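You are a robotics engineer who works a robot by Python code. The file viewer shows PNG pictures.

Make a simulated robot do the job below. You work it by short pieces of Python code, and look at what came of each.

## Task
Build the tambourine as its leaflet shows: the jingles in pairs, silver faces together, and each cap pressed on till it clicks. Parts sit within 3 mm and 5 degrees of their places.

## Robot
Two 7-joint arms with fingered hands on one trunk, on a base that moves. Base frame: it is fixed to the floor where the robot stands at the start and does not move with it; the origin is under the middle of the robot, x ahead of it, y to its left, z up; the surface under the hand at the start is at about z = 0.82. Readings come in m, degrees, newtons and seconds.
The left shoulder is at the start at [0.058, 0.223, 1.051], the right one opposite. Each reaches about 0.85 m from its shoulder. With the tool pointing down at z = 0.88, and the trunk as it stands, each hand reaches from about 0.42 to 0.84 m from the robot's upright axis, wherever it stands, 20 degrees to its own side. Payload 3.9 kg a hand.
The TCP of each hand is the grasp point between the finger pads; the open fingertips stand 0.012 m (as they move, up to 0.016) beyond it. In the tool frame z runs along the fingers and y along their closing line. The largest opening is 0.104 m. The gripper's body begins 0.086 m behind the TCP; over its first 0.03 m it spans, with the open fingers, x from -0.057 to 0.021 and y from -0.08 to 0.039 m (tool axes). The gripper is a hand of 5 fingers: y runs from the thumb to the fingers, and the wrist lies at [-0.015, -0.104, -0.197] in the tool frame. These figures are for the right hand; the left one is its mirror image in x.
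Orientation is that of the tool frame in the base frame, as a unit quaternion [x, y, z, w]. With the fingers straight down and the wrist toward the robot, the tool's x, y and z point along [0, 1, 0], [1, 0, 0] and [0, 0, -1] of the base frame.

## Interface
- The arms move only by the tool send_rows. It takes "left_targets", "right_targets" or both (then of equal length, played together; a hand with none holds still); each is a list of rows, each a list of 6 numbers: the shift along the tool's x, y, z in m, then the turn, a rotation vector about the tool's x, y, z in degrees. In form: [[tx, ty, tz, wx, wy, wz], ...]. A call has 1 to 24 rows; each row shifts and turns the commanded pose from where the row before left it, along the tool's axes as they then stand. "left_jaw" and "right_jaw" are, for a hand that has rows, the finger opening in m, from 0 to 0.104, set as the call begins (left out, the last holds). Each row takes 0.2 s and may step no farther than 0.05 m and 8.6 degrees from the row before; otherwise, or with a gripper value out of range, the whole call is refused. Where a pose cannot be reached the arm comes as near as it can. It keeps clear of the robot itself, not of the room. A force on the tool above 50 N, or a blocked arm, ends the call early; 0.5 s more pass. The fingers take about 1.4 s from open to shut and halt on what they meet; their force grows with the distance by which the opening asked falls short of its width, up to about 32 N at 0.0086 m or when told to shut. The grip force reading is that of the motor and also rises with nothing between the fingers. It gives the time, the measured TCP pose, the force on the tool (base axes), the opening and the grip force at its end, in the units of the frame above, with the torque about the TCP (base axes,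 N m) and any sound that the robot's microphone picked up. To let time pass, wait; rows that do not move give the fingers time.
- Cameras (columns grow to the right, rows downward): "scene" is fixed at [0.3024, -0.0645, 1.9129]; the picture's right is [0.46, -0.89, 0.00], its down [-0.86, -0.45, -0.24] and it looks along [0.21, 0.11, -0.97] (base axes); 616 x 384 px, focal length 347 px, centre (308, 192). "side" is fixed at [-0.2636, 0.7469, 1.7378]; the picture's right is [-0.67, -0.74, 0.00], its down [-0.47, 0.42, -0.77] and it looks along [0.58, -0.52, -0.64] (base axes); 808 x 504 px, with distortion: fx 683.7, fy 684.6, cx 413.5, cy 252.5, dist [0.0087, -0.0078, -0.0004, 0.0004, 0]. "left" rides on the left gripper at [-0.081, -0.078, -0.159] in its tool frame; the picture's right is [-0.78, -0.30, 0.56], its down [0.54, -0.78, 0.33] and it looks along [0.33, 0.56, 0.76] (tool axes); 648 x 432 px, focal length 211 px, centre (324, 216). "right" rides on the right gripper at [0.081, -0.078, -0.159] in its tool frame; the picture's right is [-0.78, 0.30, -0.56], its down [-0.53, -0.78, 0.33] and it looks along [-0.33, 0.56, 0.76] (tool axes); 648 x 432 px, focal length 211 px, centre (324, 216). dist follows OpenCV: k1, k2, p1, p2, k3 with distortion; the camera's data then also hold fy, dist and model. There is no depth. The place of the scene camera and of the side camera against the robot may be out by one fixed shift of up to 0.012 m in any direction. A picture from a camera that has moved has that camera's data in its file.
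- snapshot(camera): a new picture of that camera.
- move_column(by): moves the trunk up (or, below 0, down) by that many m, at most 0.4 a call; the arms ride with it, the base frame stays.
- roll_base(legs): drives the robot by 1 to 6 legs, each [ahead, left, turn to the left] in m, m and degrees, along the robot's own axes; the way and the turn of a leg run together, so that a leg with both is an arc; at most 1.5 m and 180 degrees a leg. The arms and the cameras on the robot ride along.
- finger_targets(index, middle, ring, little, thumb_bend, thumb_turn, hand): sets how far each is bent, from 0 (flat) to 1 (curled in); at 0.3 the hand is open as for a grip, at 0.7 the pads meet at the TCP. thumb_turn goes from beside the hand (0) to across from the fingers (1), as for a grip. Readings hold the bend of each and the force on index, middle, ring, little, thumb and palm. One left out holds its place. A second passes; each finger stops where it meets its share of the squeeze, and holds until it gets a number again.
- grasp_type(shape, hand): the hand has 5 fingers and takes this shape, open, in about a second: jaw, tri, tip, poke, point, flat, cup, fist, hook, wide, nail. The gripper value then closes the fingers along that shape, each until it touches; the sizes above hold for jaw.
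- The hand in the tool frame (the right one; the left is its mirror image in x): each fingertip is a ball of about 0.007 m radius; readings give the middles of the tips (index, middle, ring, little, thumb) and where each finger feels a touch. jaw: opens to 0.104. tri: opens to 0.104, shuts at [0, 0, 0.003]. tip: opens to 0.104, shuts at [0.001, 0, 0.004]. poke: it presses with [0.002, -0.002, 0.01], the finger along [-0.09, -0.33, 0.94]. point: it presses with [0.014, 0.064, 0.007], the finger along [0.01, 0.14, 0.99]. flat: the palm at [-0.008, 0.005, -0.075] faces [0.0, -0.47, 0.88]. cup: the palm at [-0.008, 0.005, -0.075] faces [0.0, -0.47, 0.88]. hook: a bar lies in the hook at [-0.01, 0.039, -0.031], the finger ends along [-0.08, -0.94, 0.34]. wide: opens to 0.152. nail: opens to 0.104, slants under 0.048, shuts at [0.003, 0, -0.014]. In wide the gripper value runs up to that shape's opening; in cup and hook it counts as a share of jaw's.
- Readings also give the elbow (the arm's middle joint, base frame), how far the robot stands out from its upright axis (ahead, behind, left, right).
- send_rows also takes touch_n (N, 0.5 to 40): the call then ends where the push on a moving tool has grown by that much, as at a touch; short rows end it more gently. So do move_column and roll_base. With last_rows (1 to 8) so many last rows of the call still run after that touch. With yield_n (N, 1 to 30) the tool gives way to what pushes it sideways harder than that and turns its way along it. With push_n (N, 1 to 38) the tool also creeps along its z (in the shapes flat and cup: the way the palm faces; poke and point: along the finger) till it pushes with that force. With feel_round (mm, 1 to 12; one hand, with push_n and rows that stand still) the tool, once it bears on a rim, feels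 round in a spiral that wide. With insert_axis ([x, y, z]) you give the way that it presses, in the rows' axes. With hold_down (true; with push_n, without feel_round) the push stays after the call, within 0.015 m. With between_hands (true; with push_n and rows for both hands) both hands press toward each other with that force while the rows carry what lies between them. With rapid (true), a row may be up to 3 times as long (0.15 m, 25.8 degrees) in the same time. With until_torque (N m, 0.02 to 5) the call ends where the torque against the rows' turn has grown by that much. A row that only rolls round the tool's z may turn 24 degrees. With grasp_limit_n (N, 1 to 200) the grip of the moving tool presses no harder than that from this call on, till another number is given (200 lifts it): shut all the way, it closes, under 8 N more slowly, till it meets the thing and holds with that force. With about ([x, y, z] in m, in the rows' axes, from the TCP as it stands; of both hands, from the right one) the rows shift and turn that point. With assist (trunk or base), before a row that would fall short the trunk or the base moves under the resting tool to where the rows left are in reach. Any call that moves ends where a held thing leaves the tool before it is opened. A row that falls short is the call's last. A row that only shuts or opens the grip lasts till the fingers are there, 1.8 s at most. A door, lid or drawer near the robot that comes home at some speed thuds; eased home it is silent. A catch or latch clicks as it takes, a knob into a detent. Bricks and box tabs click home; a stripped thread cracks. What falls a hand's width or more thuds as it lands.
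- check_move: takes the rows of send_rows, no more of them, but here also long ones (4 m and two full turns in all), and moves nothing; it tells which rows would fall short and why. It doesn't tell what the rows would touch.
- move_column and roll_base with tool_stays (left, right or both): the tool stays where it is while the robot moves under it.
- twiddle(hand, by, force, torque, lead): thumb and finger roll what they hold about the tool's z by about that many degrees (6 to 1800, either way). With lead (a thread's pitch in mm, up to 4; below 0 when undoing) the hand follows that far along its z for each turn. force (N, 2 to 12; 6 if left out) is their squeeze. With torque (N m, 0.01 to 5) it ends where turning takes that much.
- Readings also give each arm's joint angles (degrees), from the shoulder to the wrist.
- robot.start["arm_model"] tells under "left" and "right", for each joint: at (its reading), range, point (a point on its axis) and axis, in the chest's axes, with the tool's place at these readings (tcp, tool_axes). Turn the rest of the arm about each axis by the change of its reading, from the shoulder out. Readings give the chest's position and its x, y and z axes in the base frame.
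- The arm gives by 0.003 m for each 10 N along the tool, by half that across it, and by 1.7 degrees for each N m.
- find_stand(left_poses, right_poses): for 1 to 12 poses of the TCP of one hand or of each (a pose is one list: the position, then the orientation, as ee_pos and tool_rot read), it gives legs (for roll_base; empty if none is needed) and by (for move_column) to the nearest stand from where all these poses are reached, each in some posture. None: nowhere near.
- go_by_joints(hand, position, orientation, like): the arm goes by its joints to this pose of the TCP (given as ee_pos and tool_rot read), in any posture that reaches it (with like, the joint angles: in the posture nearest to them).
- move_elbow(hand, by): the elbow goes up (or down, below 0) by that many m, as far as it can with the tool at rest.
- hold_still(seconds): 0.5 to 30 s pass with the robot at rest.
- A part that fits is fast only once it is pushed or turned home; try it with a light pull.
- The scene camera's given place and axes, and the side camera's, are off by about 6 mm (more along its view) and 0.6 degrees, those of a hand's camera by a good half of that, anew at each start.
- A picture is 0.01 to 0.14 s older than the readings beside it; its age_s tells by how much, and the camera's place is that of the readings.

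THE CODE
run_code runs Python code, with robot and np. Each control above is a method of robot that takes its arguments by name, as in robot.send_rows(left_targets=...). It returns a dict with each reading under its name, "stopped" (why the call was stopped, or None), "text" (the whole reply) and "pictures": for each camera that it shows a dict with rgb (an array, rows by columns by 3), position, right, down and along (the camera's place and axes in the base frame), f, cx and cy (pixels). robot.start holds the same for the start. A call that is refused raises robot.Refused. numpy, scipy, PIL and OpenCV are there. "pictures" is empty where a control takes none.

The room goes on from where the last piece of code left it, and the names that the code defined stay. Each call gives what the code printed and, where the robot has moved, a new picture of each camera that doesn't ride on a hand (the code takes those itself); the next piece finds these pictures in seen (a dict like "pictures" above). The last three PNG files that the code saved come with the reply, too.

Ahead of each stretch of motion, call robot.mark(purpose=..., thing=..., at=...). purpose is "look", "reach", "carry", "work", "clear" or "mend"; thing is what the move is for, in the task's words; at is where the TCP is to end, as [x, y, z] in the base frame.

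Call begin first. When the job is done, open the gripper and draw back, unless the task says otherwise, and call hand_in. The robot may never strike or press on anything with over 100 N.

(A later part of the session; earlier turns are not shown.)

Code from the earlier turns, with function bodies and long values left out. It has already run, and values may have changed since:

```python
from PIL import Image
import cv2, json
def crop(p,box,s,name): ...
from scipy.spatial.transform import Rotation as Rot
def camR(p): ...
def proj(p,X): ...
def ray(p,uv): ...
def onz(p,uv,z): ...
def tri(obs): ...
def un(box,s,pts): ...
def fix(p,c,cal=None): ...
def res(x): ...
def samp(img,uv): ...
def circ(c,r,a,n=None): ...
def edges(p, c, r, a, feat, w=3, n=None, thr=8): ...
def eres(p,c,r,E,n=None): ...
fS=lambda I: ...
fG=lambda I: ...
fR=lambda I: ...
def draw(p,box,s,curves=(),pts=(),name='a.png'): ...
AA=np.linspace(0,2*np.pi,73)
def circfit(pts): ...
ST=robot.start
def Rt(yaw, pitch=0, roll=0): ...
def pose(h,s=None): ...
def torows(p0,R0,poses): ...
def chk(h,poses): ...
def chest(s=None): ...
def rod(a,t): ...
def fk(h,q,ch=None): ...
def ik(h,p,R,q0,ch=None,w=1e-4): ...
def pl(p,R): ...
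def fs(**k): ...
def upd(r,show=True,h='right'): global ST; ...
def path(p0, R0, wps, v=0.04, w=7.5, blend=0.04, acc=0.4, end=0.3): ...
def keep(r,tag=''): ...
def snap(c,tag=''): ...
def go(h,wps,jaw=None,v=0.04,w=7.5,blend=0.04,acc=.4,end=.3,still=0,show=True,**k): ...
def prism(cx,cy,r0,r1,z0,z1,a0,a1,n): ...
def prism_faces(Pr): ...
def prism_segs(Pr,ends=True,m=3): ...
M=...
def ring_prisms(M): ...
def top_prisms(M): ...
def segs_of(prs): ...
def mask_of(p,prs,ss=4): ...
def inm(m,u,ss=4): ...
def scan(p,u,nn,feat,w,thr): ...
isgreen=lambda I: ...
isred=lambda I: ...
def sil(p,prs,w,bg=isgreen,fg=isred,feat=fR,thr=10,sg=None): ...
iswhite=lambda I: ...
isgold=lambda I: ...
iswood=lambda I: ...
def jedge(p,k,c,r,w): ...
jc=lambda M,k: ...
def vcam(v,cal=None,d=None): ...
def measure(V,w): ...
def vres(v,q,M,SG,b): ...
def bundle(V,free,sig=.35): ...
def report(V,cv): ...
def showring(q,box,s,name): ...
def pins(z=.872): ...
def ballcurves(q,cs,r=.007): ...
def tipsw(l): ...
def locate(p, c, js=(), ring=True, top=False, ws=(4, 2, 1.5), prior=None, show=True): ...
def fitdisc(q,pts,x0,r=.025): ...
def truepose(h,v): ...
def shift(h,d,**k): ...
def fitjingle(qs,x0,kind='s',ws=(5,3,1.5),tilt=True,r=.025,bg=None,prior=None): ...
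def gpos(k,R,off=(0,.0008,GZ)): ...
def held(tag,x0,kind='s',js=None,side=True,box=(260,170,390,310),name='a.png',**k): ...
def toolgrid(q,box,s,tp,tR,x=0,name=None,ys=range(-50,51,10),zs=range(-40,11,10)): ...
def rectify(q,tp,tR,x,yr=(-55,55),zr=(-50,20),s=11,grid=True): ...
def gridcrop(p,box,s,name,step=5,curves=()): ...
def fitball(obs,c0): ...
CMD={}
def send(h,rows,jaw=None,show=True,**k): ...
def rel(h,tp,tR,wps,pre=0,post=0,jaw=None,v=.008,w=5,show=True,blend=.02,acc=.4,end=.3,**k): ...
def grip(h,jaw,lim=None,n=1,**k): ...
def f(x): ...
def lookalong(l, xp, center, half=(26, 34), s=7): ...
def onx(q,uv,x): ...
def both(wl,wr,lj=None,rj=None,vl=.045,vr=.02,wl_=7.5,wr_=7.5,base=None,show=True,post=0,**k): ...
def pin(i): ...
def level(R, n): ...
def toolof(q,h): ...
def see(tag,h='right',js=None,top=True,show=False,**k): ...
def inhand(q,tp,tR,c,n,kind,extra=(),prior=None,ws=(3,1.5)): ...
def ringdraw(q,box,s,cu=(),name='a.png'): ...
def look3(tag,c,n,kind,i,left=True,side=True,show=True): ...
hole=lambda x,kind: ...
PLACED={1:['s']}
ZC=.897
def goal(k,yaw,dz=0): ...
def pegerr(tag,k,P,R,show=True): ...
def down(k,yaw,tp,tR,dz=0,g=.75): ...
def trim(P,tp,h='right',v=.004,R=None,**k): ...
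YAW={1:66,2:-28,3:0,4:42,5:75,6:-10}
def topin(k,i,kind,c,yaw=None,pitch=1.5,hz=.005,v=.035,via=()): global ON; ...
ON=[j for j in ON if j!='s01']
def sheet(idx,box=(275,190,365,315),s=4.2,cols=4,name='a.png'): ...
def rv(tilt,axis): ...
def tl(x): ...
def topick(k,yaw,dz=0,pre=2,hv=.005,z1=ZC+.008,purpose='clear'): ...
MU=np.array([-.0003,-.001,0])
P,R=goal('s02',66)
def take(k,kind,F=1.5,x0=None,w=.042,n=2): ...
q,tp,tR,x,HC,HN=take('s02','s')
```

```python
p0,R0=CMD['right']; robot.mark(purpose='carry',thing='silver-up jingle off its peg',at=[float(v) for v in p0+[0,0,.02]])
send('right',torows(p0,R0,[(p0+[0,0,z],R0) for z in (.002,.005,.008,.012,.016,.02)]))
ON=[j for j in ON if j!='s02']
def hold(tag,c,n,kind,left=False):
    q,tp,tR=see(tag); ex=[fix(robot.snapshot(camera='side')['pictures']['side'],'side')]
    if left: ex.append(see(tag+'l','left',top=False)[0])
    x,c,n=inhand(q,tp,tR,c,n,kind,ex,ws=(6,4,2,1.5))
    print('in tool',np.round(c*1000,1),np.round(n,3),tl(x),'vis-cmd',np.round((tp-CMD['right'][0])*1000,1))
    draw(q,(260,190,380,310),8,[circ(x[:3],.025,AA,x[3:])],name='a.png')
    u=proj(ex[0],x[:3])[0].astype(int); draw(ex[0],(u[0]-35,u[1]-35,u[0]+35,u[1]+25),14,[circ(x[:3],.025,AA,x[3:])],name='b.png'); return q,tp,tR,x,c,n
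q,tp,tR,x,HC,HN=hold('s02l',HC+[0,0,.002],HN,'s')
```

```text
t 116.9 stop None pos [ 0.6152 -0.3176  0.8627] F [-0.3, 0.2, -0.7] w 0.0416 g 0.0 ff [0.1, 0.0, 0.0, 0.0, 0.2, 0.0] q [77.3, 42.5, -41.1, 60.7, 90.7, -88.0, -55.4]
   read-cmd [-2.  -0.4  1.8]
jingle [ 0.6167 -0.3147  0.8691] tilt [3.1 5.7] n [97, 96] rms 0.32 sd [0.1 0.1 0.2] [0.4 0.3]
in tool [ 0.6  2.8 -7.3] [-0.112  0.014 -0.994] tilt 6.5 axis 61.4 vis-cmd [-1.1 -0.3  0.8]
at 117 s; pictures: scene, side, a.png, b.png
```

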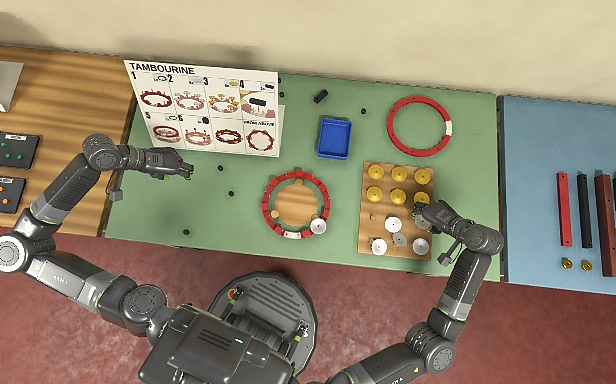

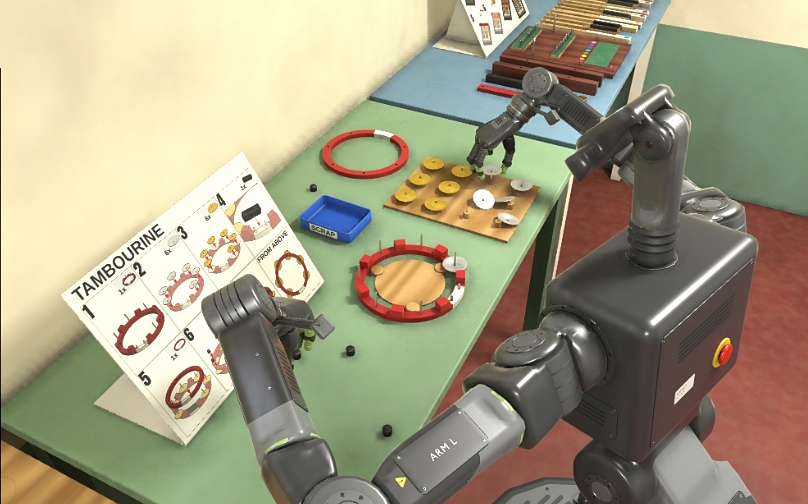

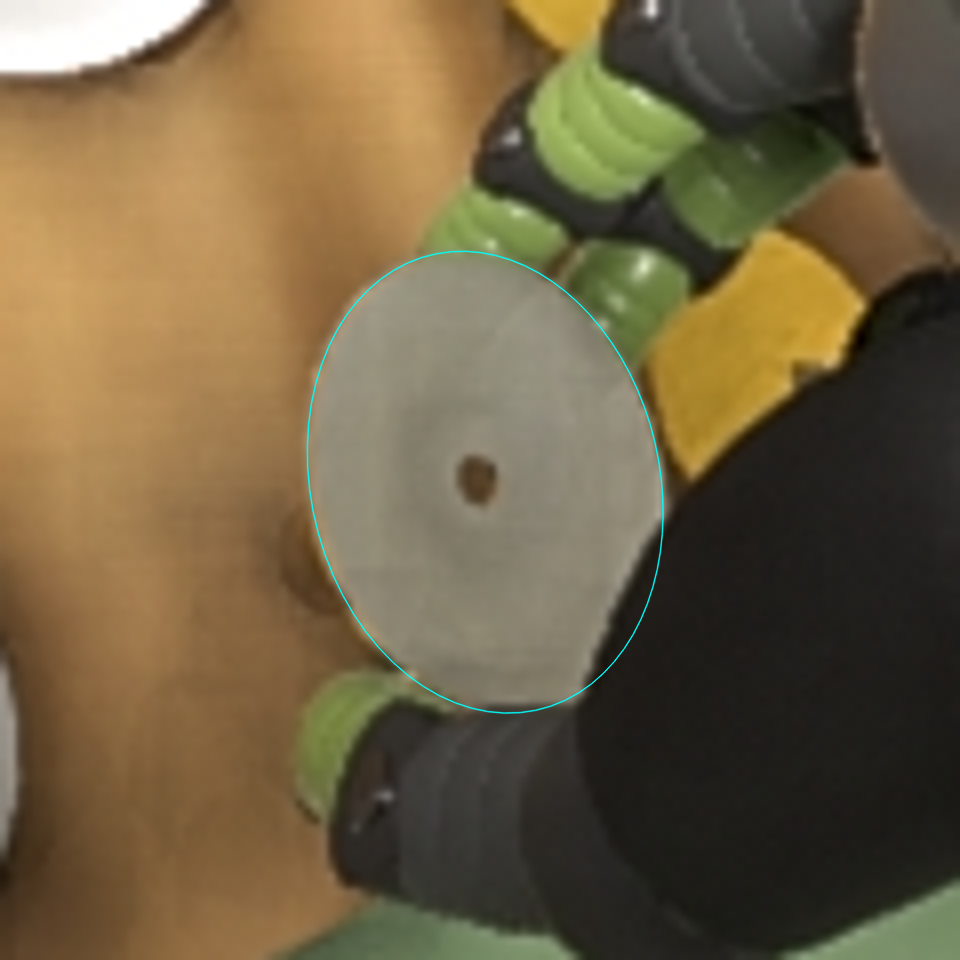

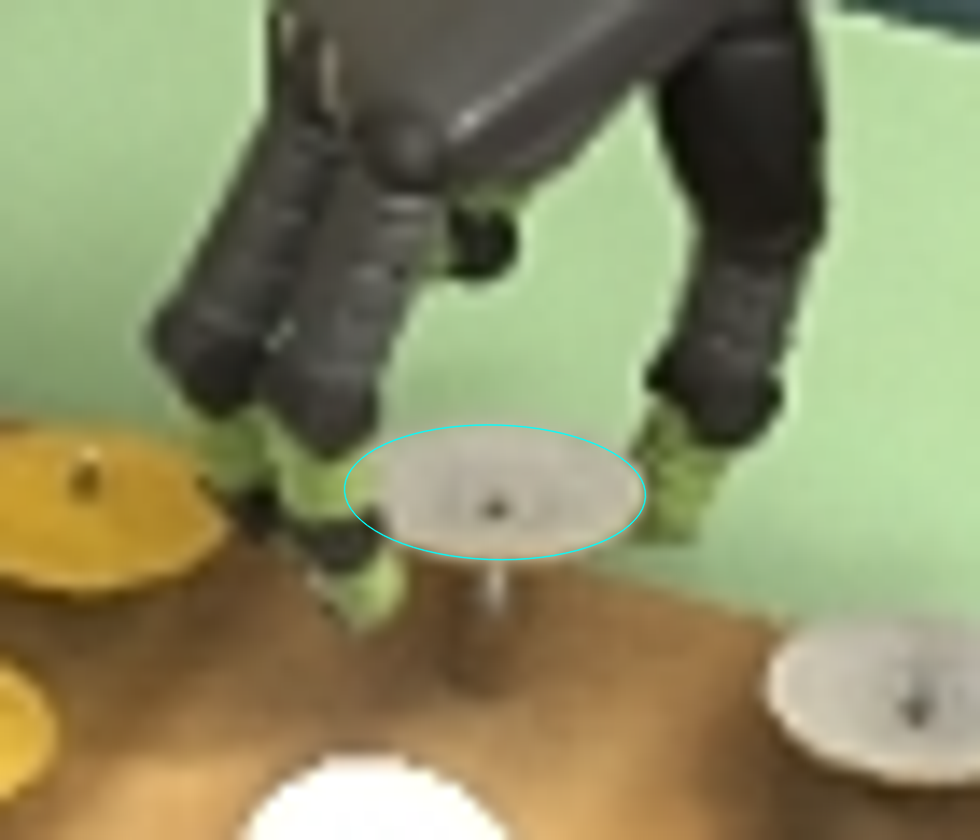

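```python
def topin(i,kind,c,n,yaw=None,R=None,hz=.005,v=.03,via=(),lift=()):
    p0,R0=CMD['right']; R=Rt(YAW[i] if yaw is None else yaw,1.5) if R is None else R
    hc=c+np.asarray(n)*(-.004 if kind=='s' else .004)
    hov=pin(i)+[0,0,hz]-R.apply(hc)-MU
    robot.mark(purpose='carry',thing=('silver' if kind=='s' else 'gold')+'-up jingle onto pin %d'%i,at=[float(hov[0]),float(hov[1]),.848])
    ps=[(p0+[0,0,z],R0) for z in lift]; s=ps[-1][0] if ps else p0
    d=np.r_[hov[:2]-p0[:2],0]; d/=np.linalg.norm(d); zc=max(.893,hov[2]+.012)
    ps+=path(s,R0,[(np.r_[p0[:2]+d[:2]*.01,zc],R0)]+list(via)+[(np.r_[hov[:2],zc],R),(hov,R)],v,6.5,.02,.25,.15)
    print('rows',len(ps)); rows=torows(p0,R0,ps); nb=-(-len(rows)//24); m=-(-len(rows)//nb)
    for j in range(0,len(rows),m):
        r=send('right',rows[j:j+m])
        if r['stopped']: break
    return r
def look3(tag,c,n,kind,i,left=True,side=True,ws=(5,3,1.5)):
    q,tp,tR=see(tag); ex=[]
    if left: ex.append(see(tag+'l','left',top=False)[0])
    if side: ex.append(fix(robot.snapshot(camera='side')['pictures']['side'],'side'))
    x,c2,n2=inhand(q,tp,tR,c,n,kind,ex,ws=ws)
    e=hole(x,kind)-pin(i); print('hole-pin',np.round(e*1000,1),'in tool',np.round(c2*1000,1),np.round(n2,3),tl(x),'vis-cmd',np.round((tp-CMD['right'][0])*1000,1))
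    cu=[circ(x[:3],.025,AA,x[3:]),np.array([pin(i),pin(i)-[0,0,.03]])]; ims=[]
    for z in [q]+ex:
        u=proj(z,x[:3])[0].astype(int); w=int(np.ptp(proj(z,cu[0]),axis=0).max()*.75); ims.append(cv2.resize(draw(z,(u[0]-w,u[1]-w,u[0]+w,u[1]+w),250/w,cu,name=None),(500,500)))
    Image.fromarray(np.hstack(ims)).save('a.png')
    u=proj(q,x[:3])[0].astype(int); crop(q,(u[0]-50,u[1]-55,u[0]+50,u[1]+55),8,'b.png')
    return q,tp,tR,x,e,c2,n2
topin(5,'s',HC,HN,v=.033)
q,tp,tR,x,e,HC,HN=look3('p5a',HC,HN,'s',5)
```

```text
rows 21
t 121.5 stop None pos [0.4742 0.1534 0.8732] F [0.1, 0.3, -0.7] w 0.0416 g 0.1 ff [0.0, 0.0, 0.0, 0.0, 0.3, 0.1] q [80.0, 3.1, -62.0, 88.1, 67.3, -75.8, 0.4]
   read-cmd [-1.4 -0.9 -0.4]
jingle [0.4753 0.1549 0.881 ] tilt [0.8 6.1] n [92, 92, 115] rms 0.31 sd [0.1 0.1 0.1] [0.3 0.2]
hole-pin [-0.1 -1.2  5. ] in tool [ 0.7  2.3 -8.6] [-0.108  0.039 -0.993] tilt 6.2 axis 82.3 vis-cmd [-0.2 -1.6 -1.2]
at 122 s; pictures: scene, side, a.png, b.png
```

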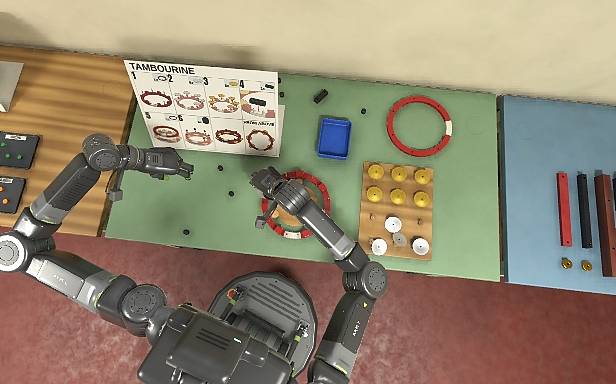

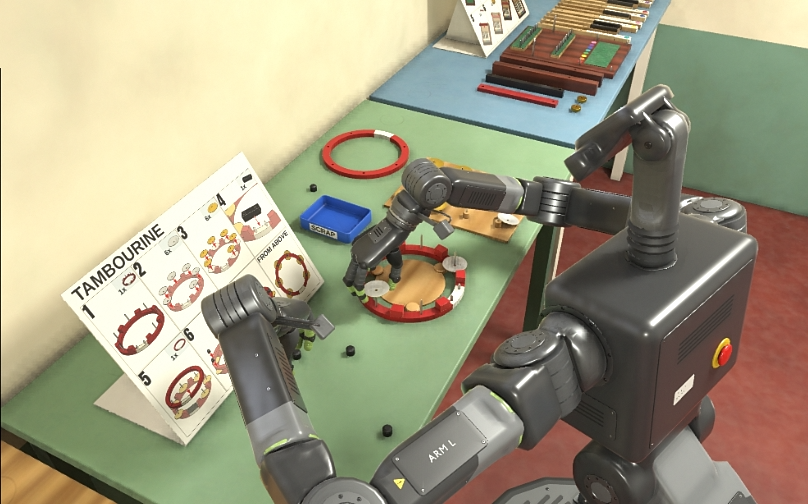

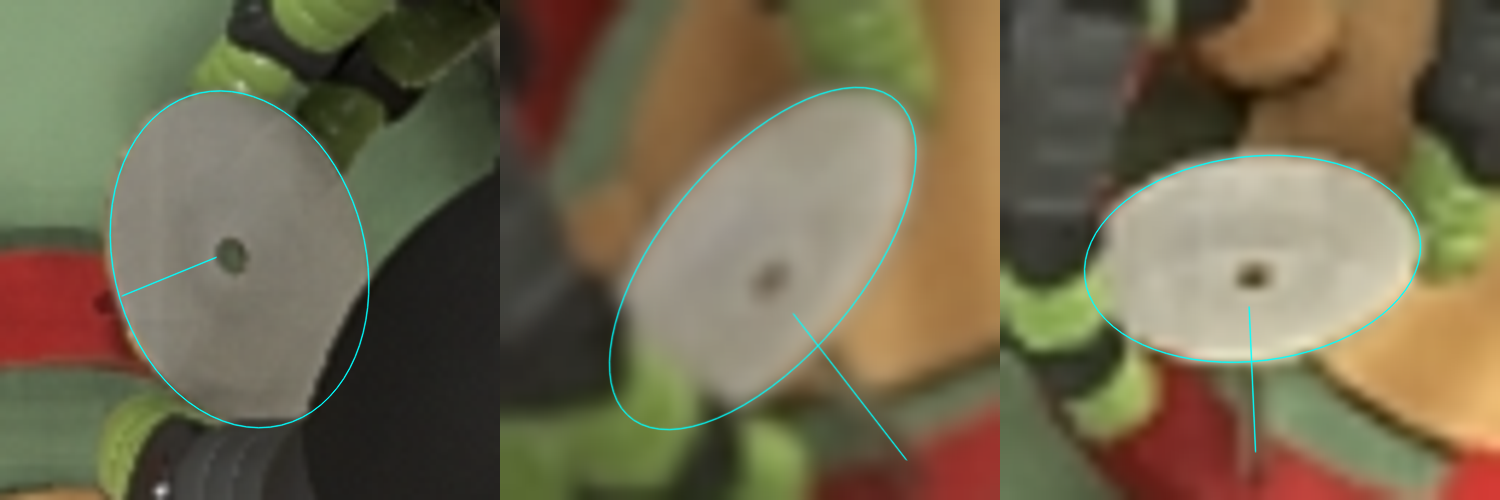

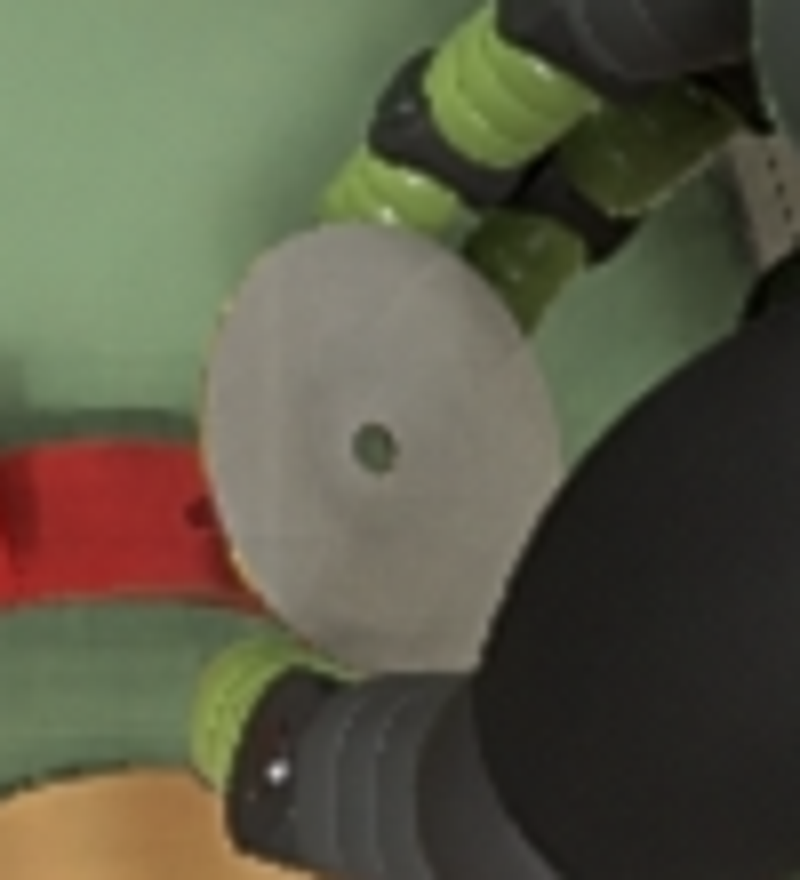

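```python
def enter(e,tp,dz=-.0005,h='right'):
    p0,R0=CMD[h]; d=-e+[0,0,dz]; rho=np.exp(-np.linalg.norm(d)/.014); st=tp+d-MU-rho*(tp-p0-MU)-p0
    print('   step',np.round(st*1000,1))
    return send(h,torows(p0,R0,[(p0+st*f,R0) for f in ([.6,.6,.2],[1,1,.5],[1,1,.8],[1,1,1])]))
enter(e,tp)
q,tp,tR,x,e,HC,HN=look3('p5b',HC,HN,'s',5)
```

```text
step [ 0.2  1.  -5.9]
t 122.7 stop None pos [0.475  0.1549 0.8687] F [0.0, -0.1, 0.4] w 0.0416 g 0.1 ff [0.1, 0.0, 0.0, 0.0, 0.2, 0.1] q [79.6, 3.0, -62.3, 87.8, 67.0, -75.3, 0.0]
   read-cmd [-0.8 -0.5  1. ]
jingle [0.4767 0.1559 0.876 ] tilt [1.1 6. ] n [92, 93, 115] rms 0.31 sd [0.1 0.1 0.1] [0.3 0.2]
hole-pin [ 1.3 -0.3 -0. ] in tool [ 0.7  2.2 -8.6] [-0.107  0.034 -0.994] tilt 6.1 axis 79.8 vis-cmd [ 1.1 -1.6 -0.3]
at 123 s; pictures: scene, side, a.png, b.png
```

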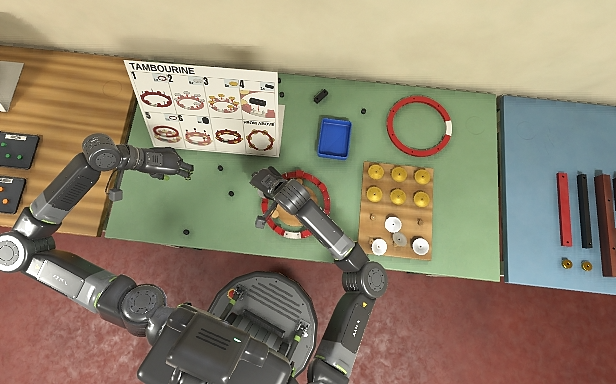

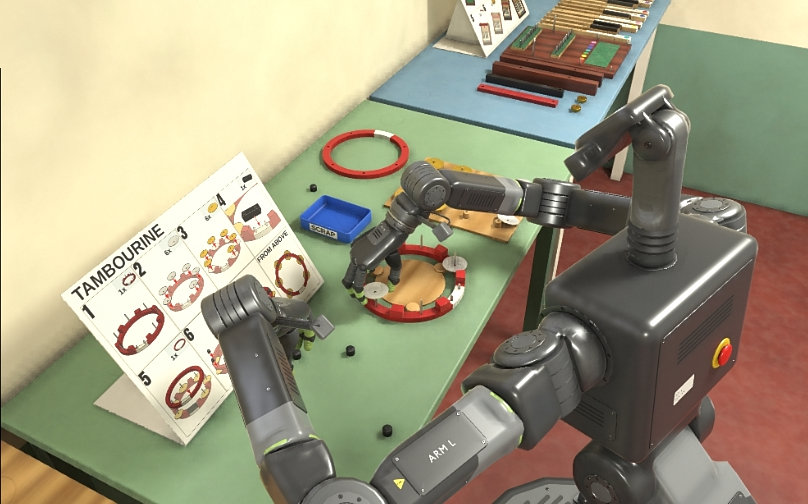

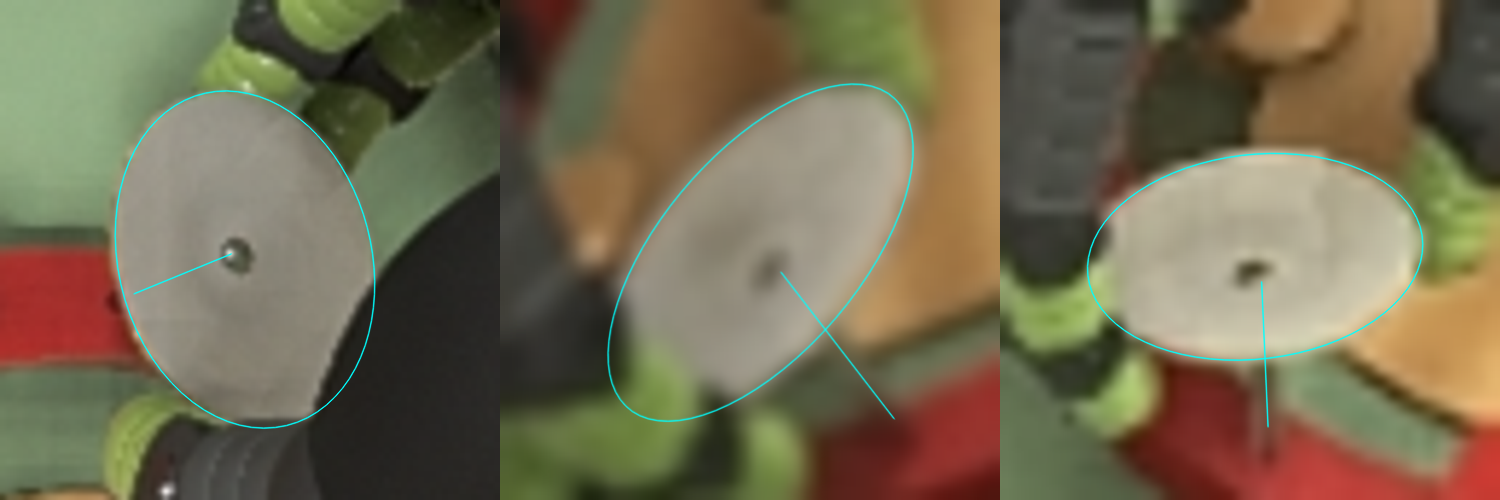

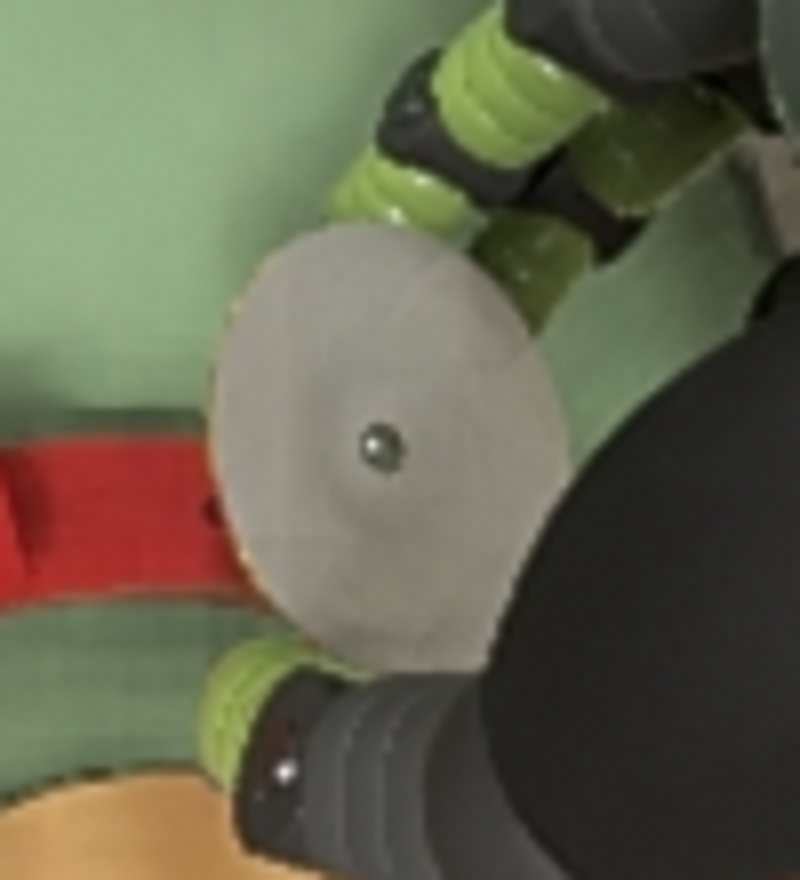

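```python
def slide(i,kind,e,tp,c,n,zend=.845,h='right'):
    p0,R0=CMD[h]; lat=np.r_[-e[:2]*.6,0]; dz=zend-p0[2]; zs=[.002,.005,.009]; 
    while zs[-1]<-dz-.0075: zs.append(zs[-1]+.006)
    zs+=[(zs[-1]-dz)/2+.0005,-dz]
    robot.mark(purpose='carry',thing=('silver' if kind=='s' else 'gold')+'-up jingle down pin %d'%i,at=[float(p0[0]),float(p0[1]),zend])
    r=send(h,torows(p0,R0,[(p0+lat-[0,0,z],R0) for z in zs]))
    q,tp,tR,x,e,c2,n2=look3('p%dc'%i,c,n,kind,i,left=False)
    return np.linalg.norm(e[:2])<.003 and e[2]<-.012
ok=slide(5,'s',e,tp,HC,HN); print(ok)
if ok:
    PLACED[5]=['s']
    P,R=topick('s12',42,hv=.006)
    q,tp,tR,c=pegerr('s12h','s12',P,R)
```

```text
t 124.2 stop None pos [0.4732 0.1575 0.847 ] F [-0.1, 0.3, -0.5] w 0.0416 g 0.0 ff [0.1, 0.0, 0.0, 0.0, 0.3, 0.0] q [77.4, 3.3, -63.6, 88.1, 65.3, -73.6, -0.2]
   read-cmd [-1.8  2.   2. ]
jingle [0.4752 0.157  0.8546] tilt [-0.2  4.6] n [86, 115] rms 0.26 sd [0.1 0.1 0.2] [0.3 0.3]
hole-pin [ -0.1   0.8 -21.4] in tool [-0.6  1.8 -8.2] [-0.077  0.049 -0.996] tilt 4.6 axis 92.1 vis-cmd [-0.7  0.1  1.4]
True
rows 21
t 129.2 stop None pos [ 0.5465 -0.3483  0.8474] F [0.7, 0.9, 0.5] w 0.0563 g 0.0 ff [0.0, 0.0, 0.0, 0.0, 0.0, 0.0] q [59.5, 62.5, -36.0, 92.4, 87.7, -71.6, -23.6]
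   read-cmd [-0.  -3.1  0.4]
peg in tool [ 1.1  4.1 -3.3] tool-goal [-2.  -1.1  6.2] rot [-0.  -0.1 -0.3] vis-cmd [-2.3 -2.1  0.2] vis-read [-2.3  1.  -0.2]
at 129 s; pictures: scene, side, b.png, a.png
```

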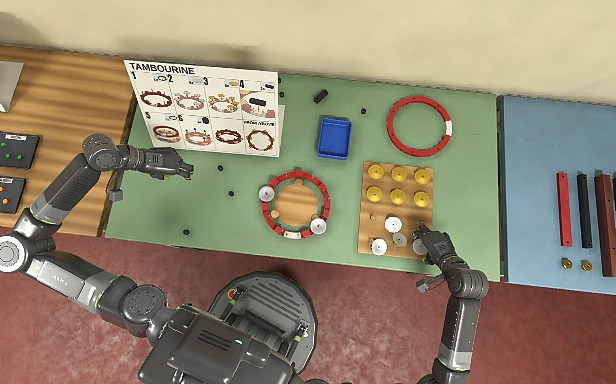

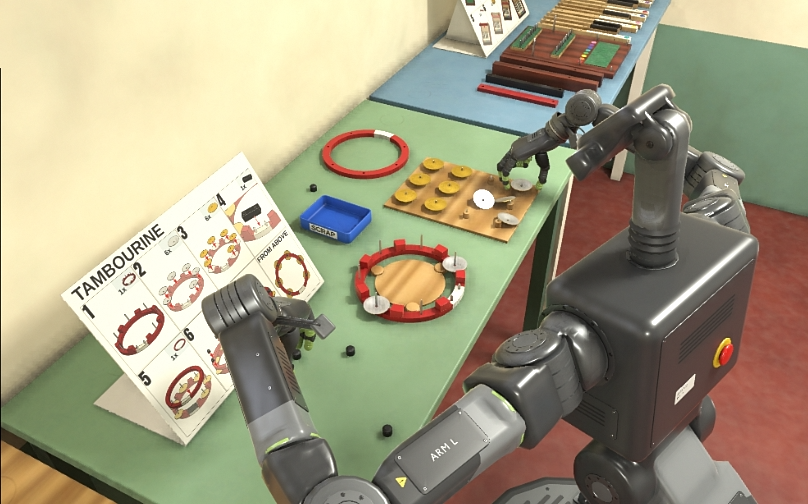

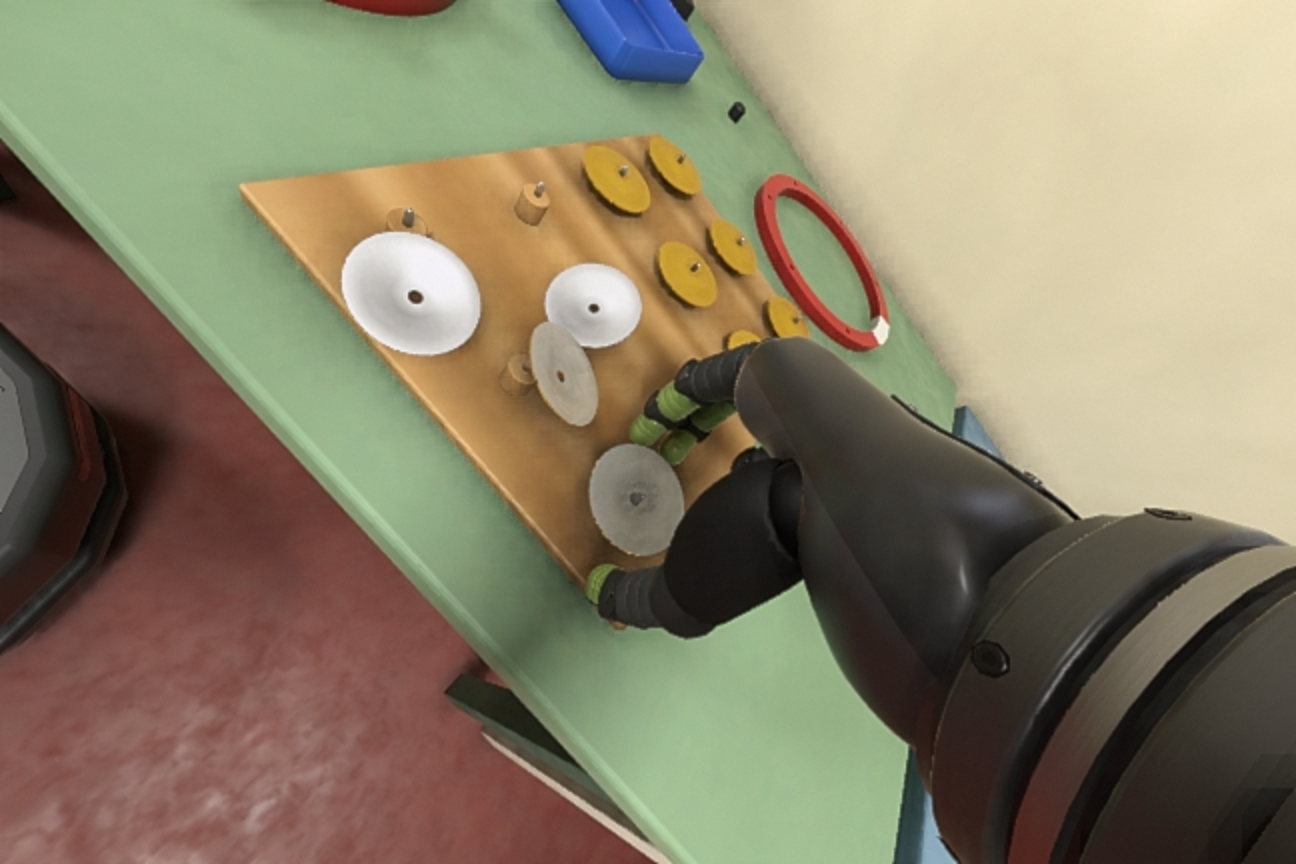

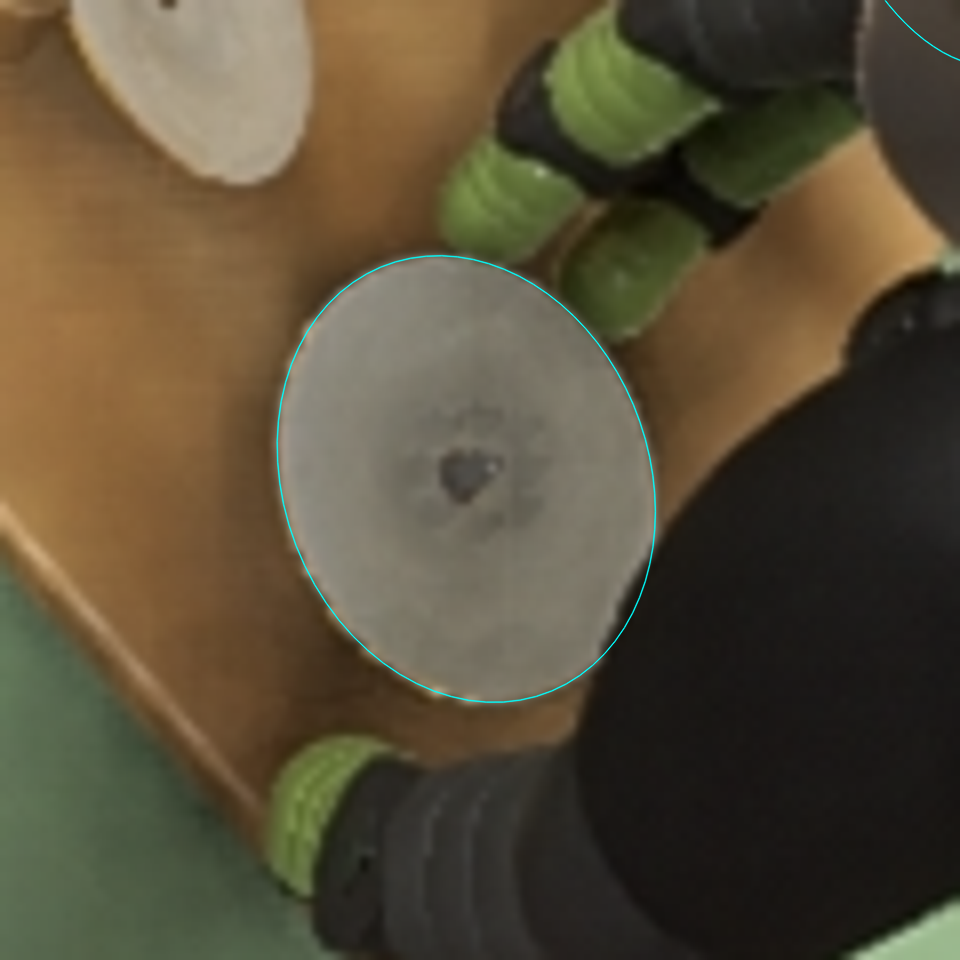

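```python
TOFF=np.array([.0017,.0024,-.0095])
P,R=goal('s12',42); trim(P,tp)
q,tp,tR,c=pegerr('s12d','s12',P,R)
d=(c-TOFF)*1000
if abs(d[0])<1.6 and abs(d[1])<1.5 and d[2]<1.6:
    q,tp,tR,x,HC,HN=take('s12','s')
```

```text
step [ 0.8  0.3 -6.1]
t 130.1 stop None pos [ 0.5462 -0.3471  0.8402] F [0.4, 0.1, 0.2] w 0.0563 g 0.1 ff [0.0, 0.0, 0.1, 0.0, 0.0, 0.0] q [58.8, 62.4, -36.1, 92.3, 87.5, -70.9, -24.0]
   read-cmd [-1.2 -2.2 -0.7]
peg in tool [ 1.4  3.8 -9.5] tool-goal [-1.2 -0.8  0. ] rot [ 0.  -0.  -0.3] vis-cmd [-2.6 -2.4  0.1] vis-read [-1.4 -0.2  0.8]
t 131.6 stop None pos [ 0.5462 -0.3472  0.8406] F [0.0, -0.9, -0.8] w 0.0415 g 0.0 ff [0.2, 0.0, 0.1, 0.1, 0.0, 0.0] q [58.8, 62.4, -36.1, 92.3, 87.5, -70.9, -23.9]
   read-cmd [-1.2 -2.3 -0.3]
   tips [0.0088, 0.0283, 0.0041] [-0.0088, 0.0294, 0.0049] [0.0007, -0.0294, 0.0029] []
jingle [ 0.5462 -0.345   0.8505] tilt [ 0.9 -0.1] n [97, 76] rms 0.27 sd [0.2 0.1 0.3] [0.6 0.3]
in tool [ 0.9  3.2 -8.7] [-0.012  0.014 -1.   ] moved [-0.2 -1.2 -0.1] vis-cmd [-2.7 -2.7  0.8]
at 132 s; pictures: scene, side, a.png, b.png
```

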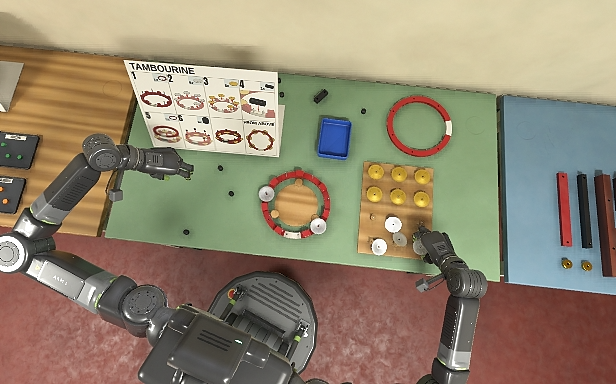

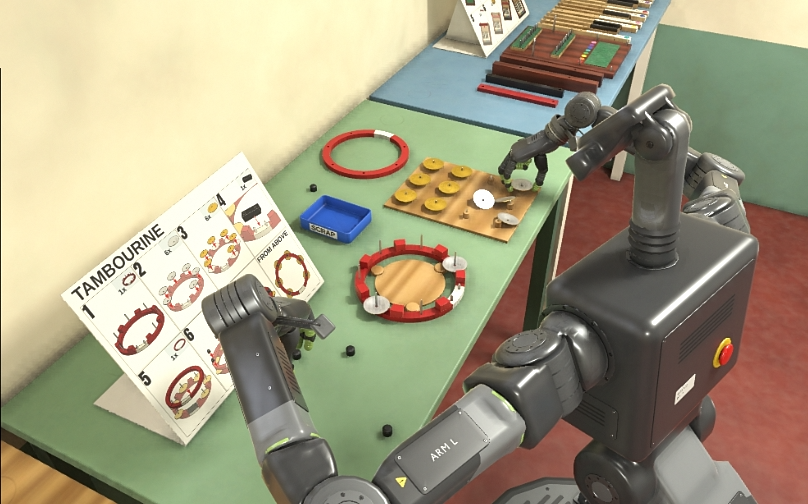

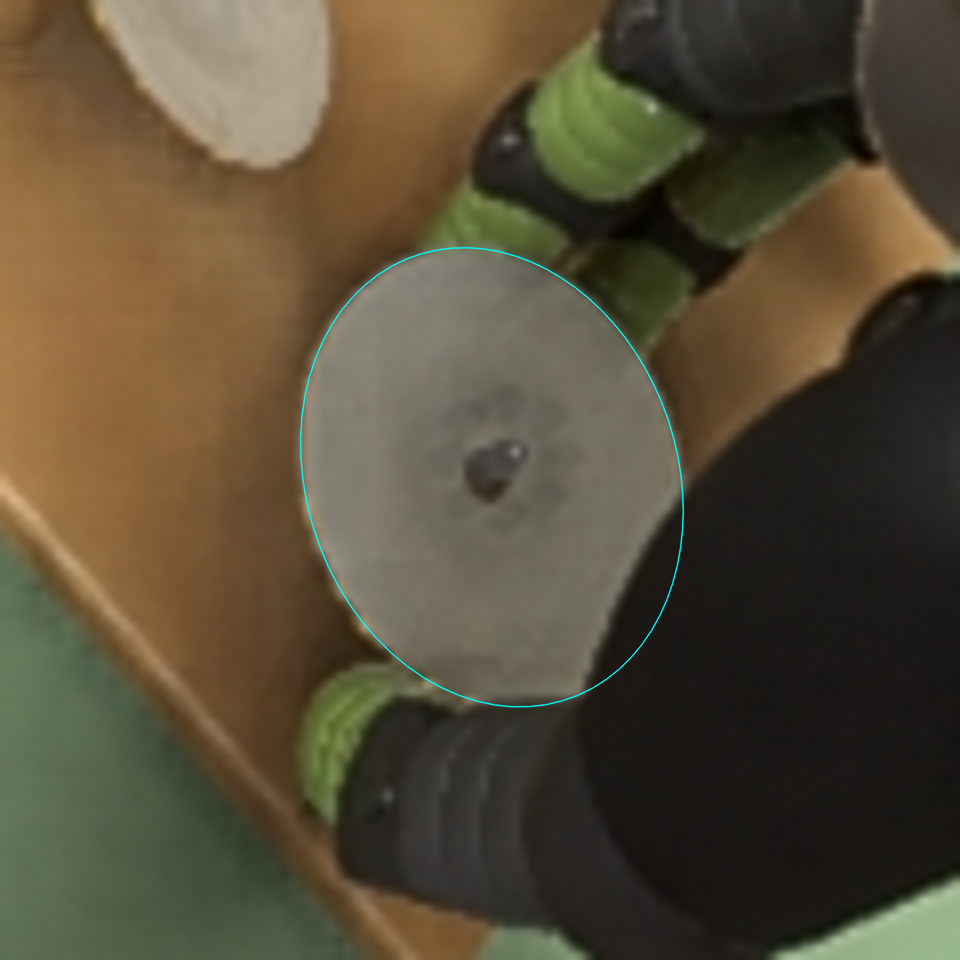

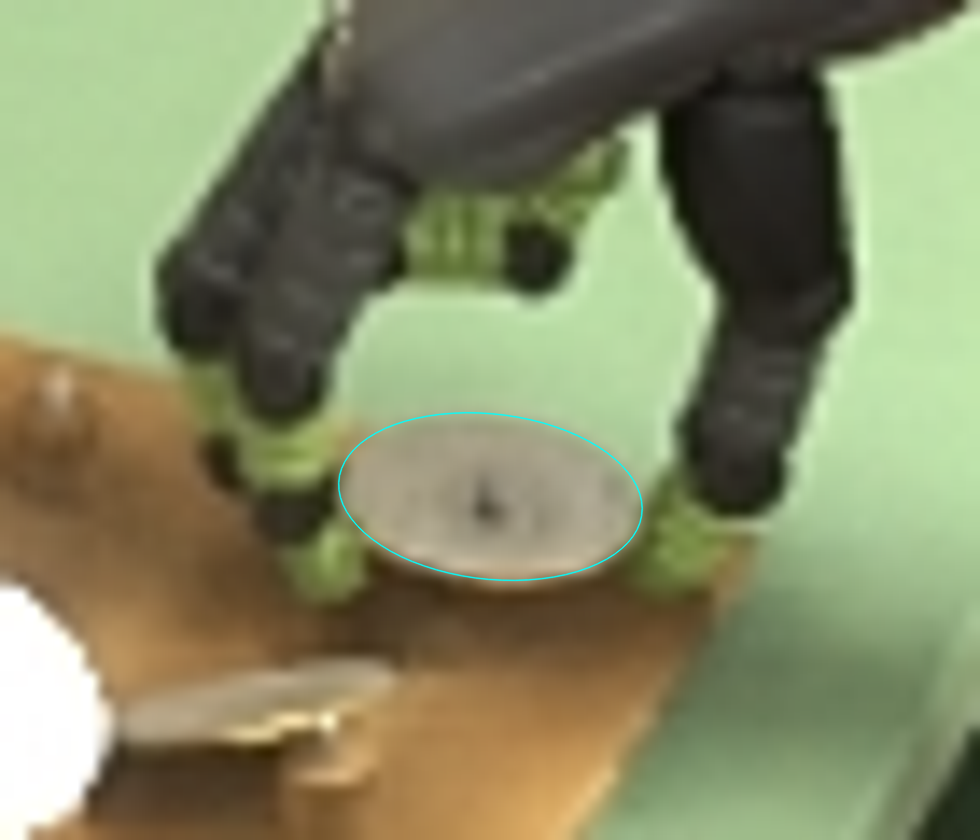

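```python
ON=[j for j in ON if j!='s12']
HC=np.array([.001,.0026,-.0085]); HN=np.array([-.03,.02,-1])
topin(4,'s',HC,HN,v=.036,lift=(.002,.005,.009,.014))
q,tp,tR,x,e,HC,HN=look3('p4a',HC,HN,'s',4)
```

```text
rows 23
t 136.8 stop None pos [0.5561 0.1298 0.8733] F [-0.2, 1.1, -0.3] w 0.0419 g 0.0 ff [0.1, 0.0, 0.0, 0.0, 0.1, 0.0] q [82.0, 2.4, -62.6, 82.3, 49.5, -78.1, 26.9]
   read-cmd [-1.   0.9  0.9]
jingle [0.5572 0.1297 0.8814] tilt [6.  4.5] n [80, 110, 119] rms 0.26 sd [0.1 0.1 0.1] [0.3 0.2]
hole-pin [-0.9 -0.2  5.4] in tool [ 0.4  2.4 -7.7] [-0.131  0.012 -0.991] tilt 7.5 axis 36.9 vis-cmd [-1.2 -1.1  1.2]
at 137 s; pictures: scene, side, a.png, b.png
```

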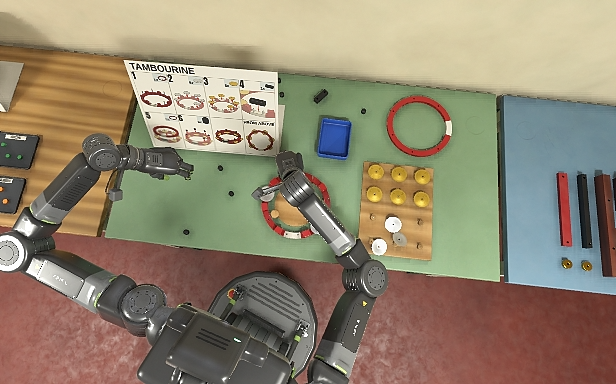

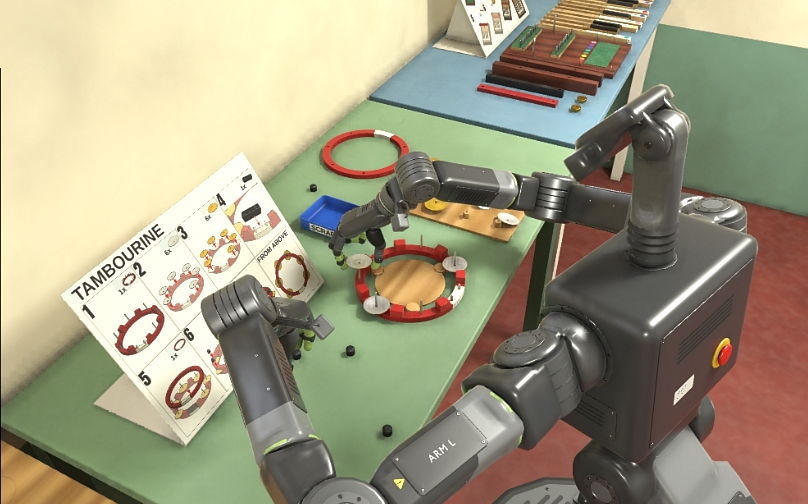

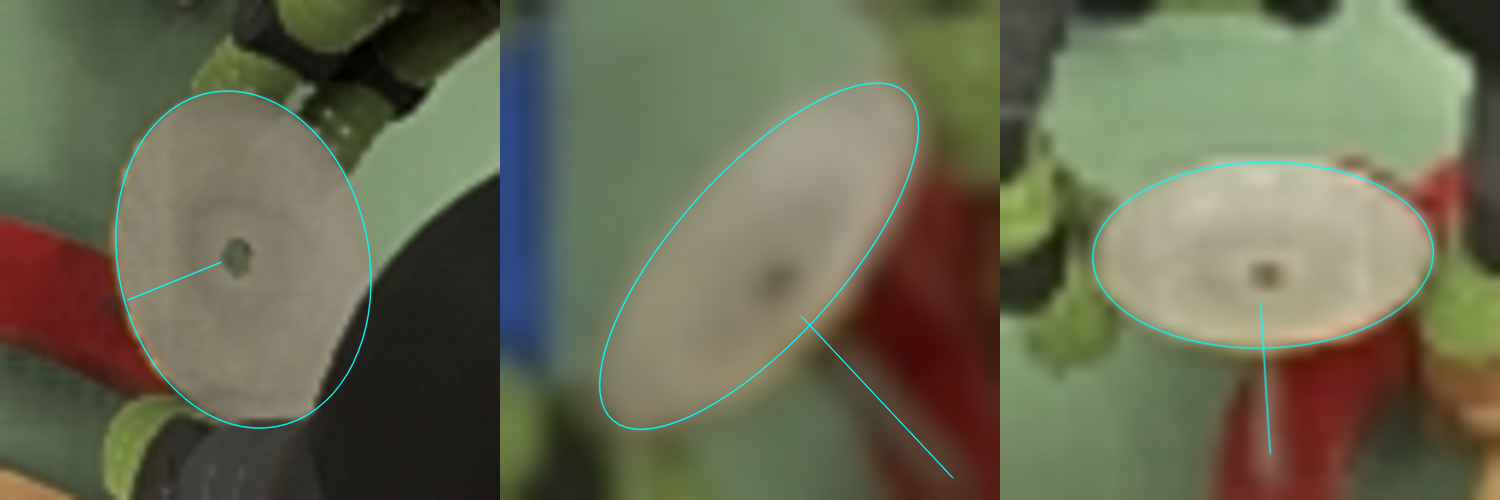

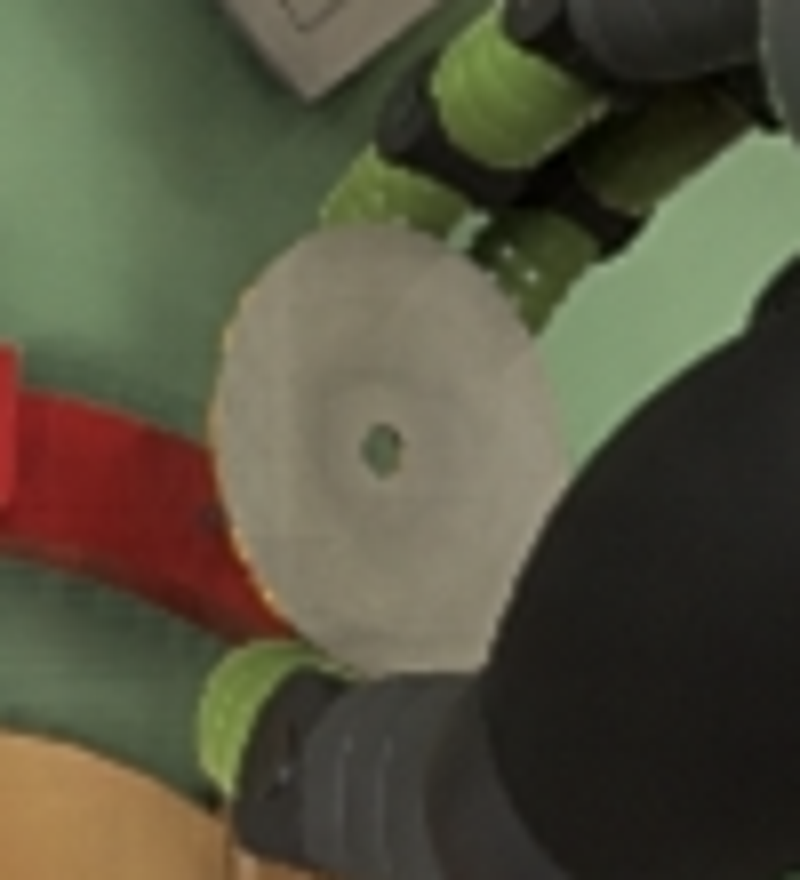

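```python
enter(e,tp)
q,tp,tR,x,e,HC,HN=look3('p4b',HC,HN,'s',4)
```

```text
step [ 0.6  0.2 -5.5]
t 138.0 stop None pos [0.555  0.1282 0.8674] F [-0.7, -0.6, 0.1] w 0.0419 g 0.1 ff [0.2, 0.0, 0.1, 0.0, 0.1, 0.0] q [81.4, 2.5, -62.8, 82.3, 49.0, -77.6, 26.9]
   read-cmd [-2.6 -0.9  0.4]
jingle [0.5573 0.1299 0.8757] tilt [5.5 4.6] n [77, 117, 120] rms 0.25 sd [0.1 0.1 0.1] [0.3 0.2]
hole-pin [-0.8 -0.1 -0.3] in tool [ 0.6  2.3 -7.8] [-0.128  0.02  -0.992] tilt 7.2 axis 40.1 vis-cmd [-1.5 -1.1  0.9]
at 138 s; pictures: scene, side, a.png, b.png
```

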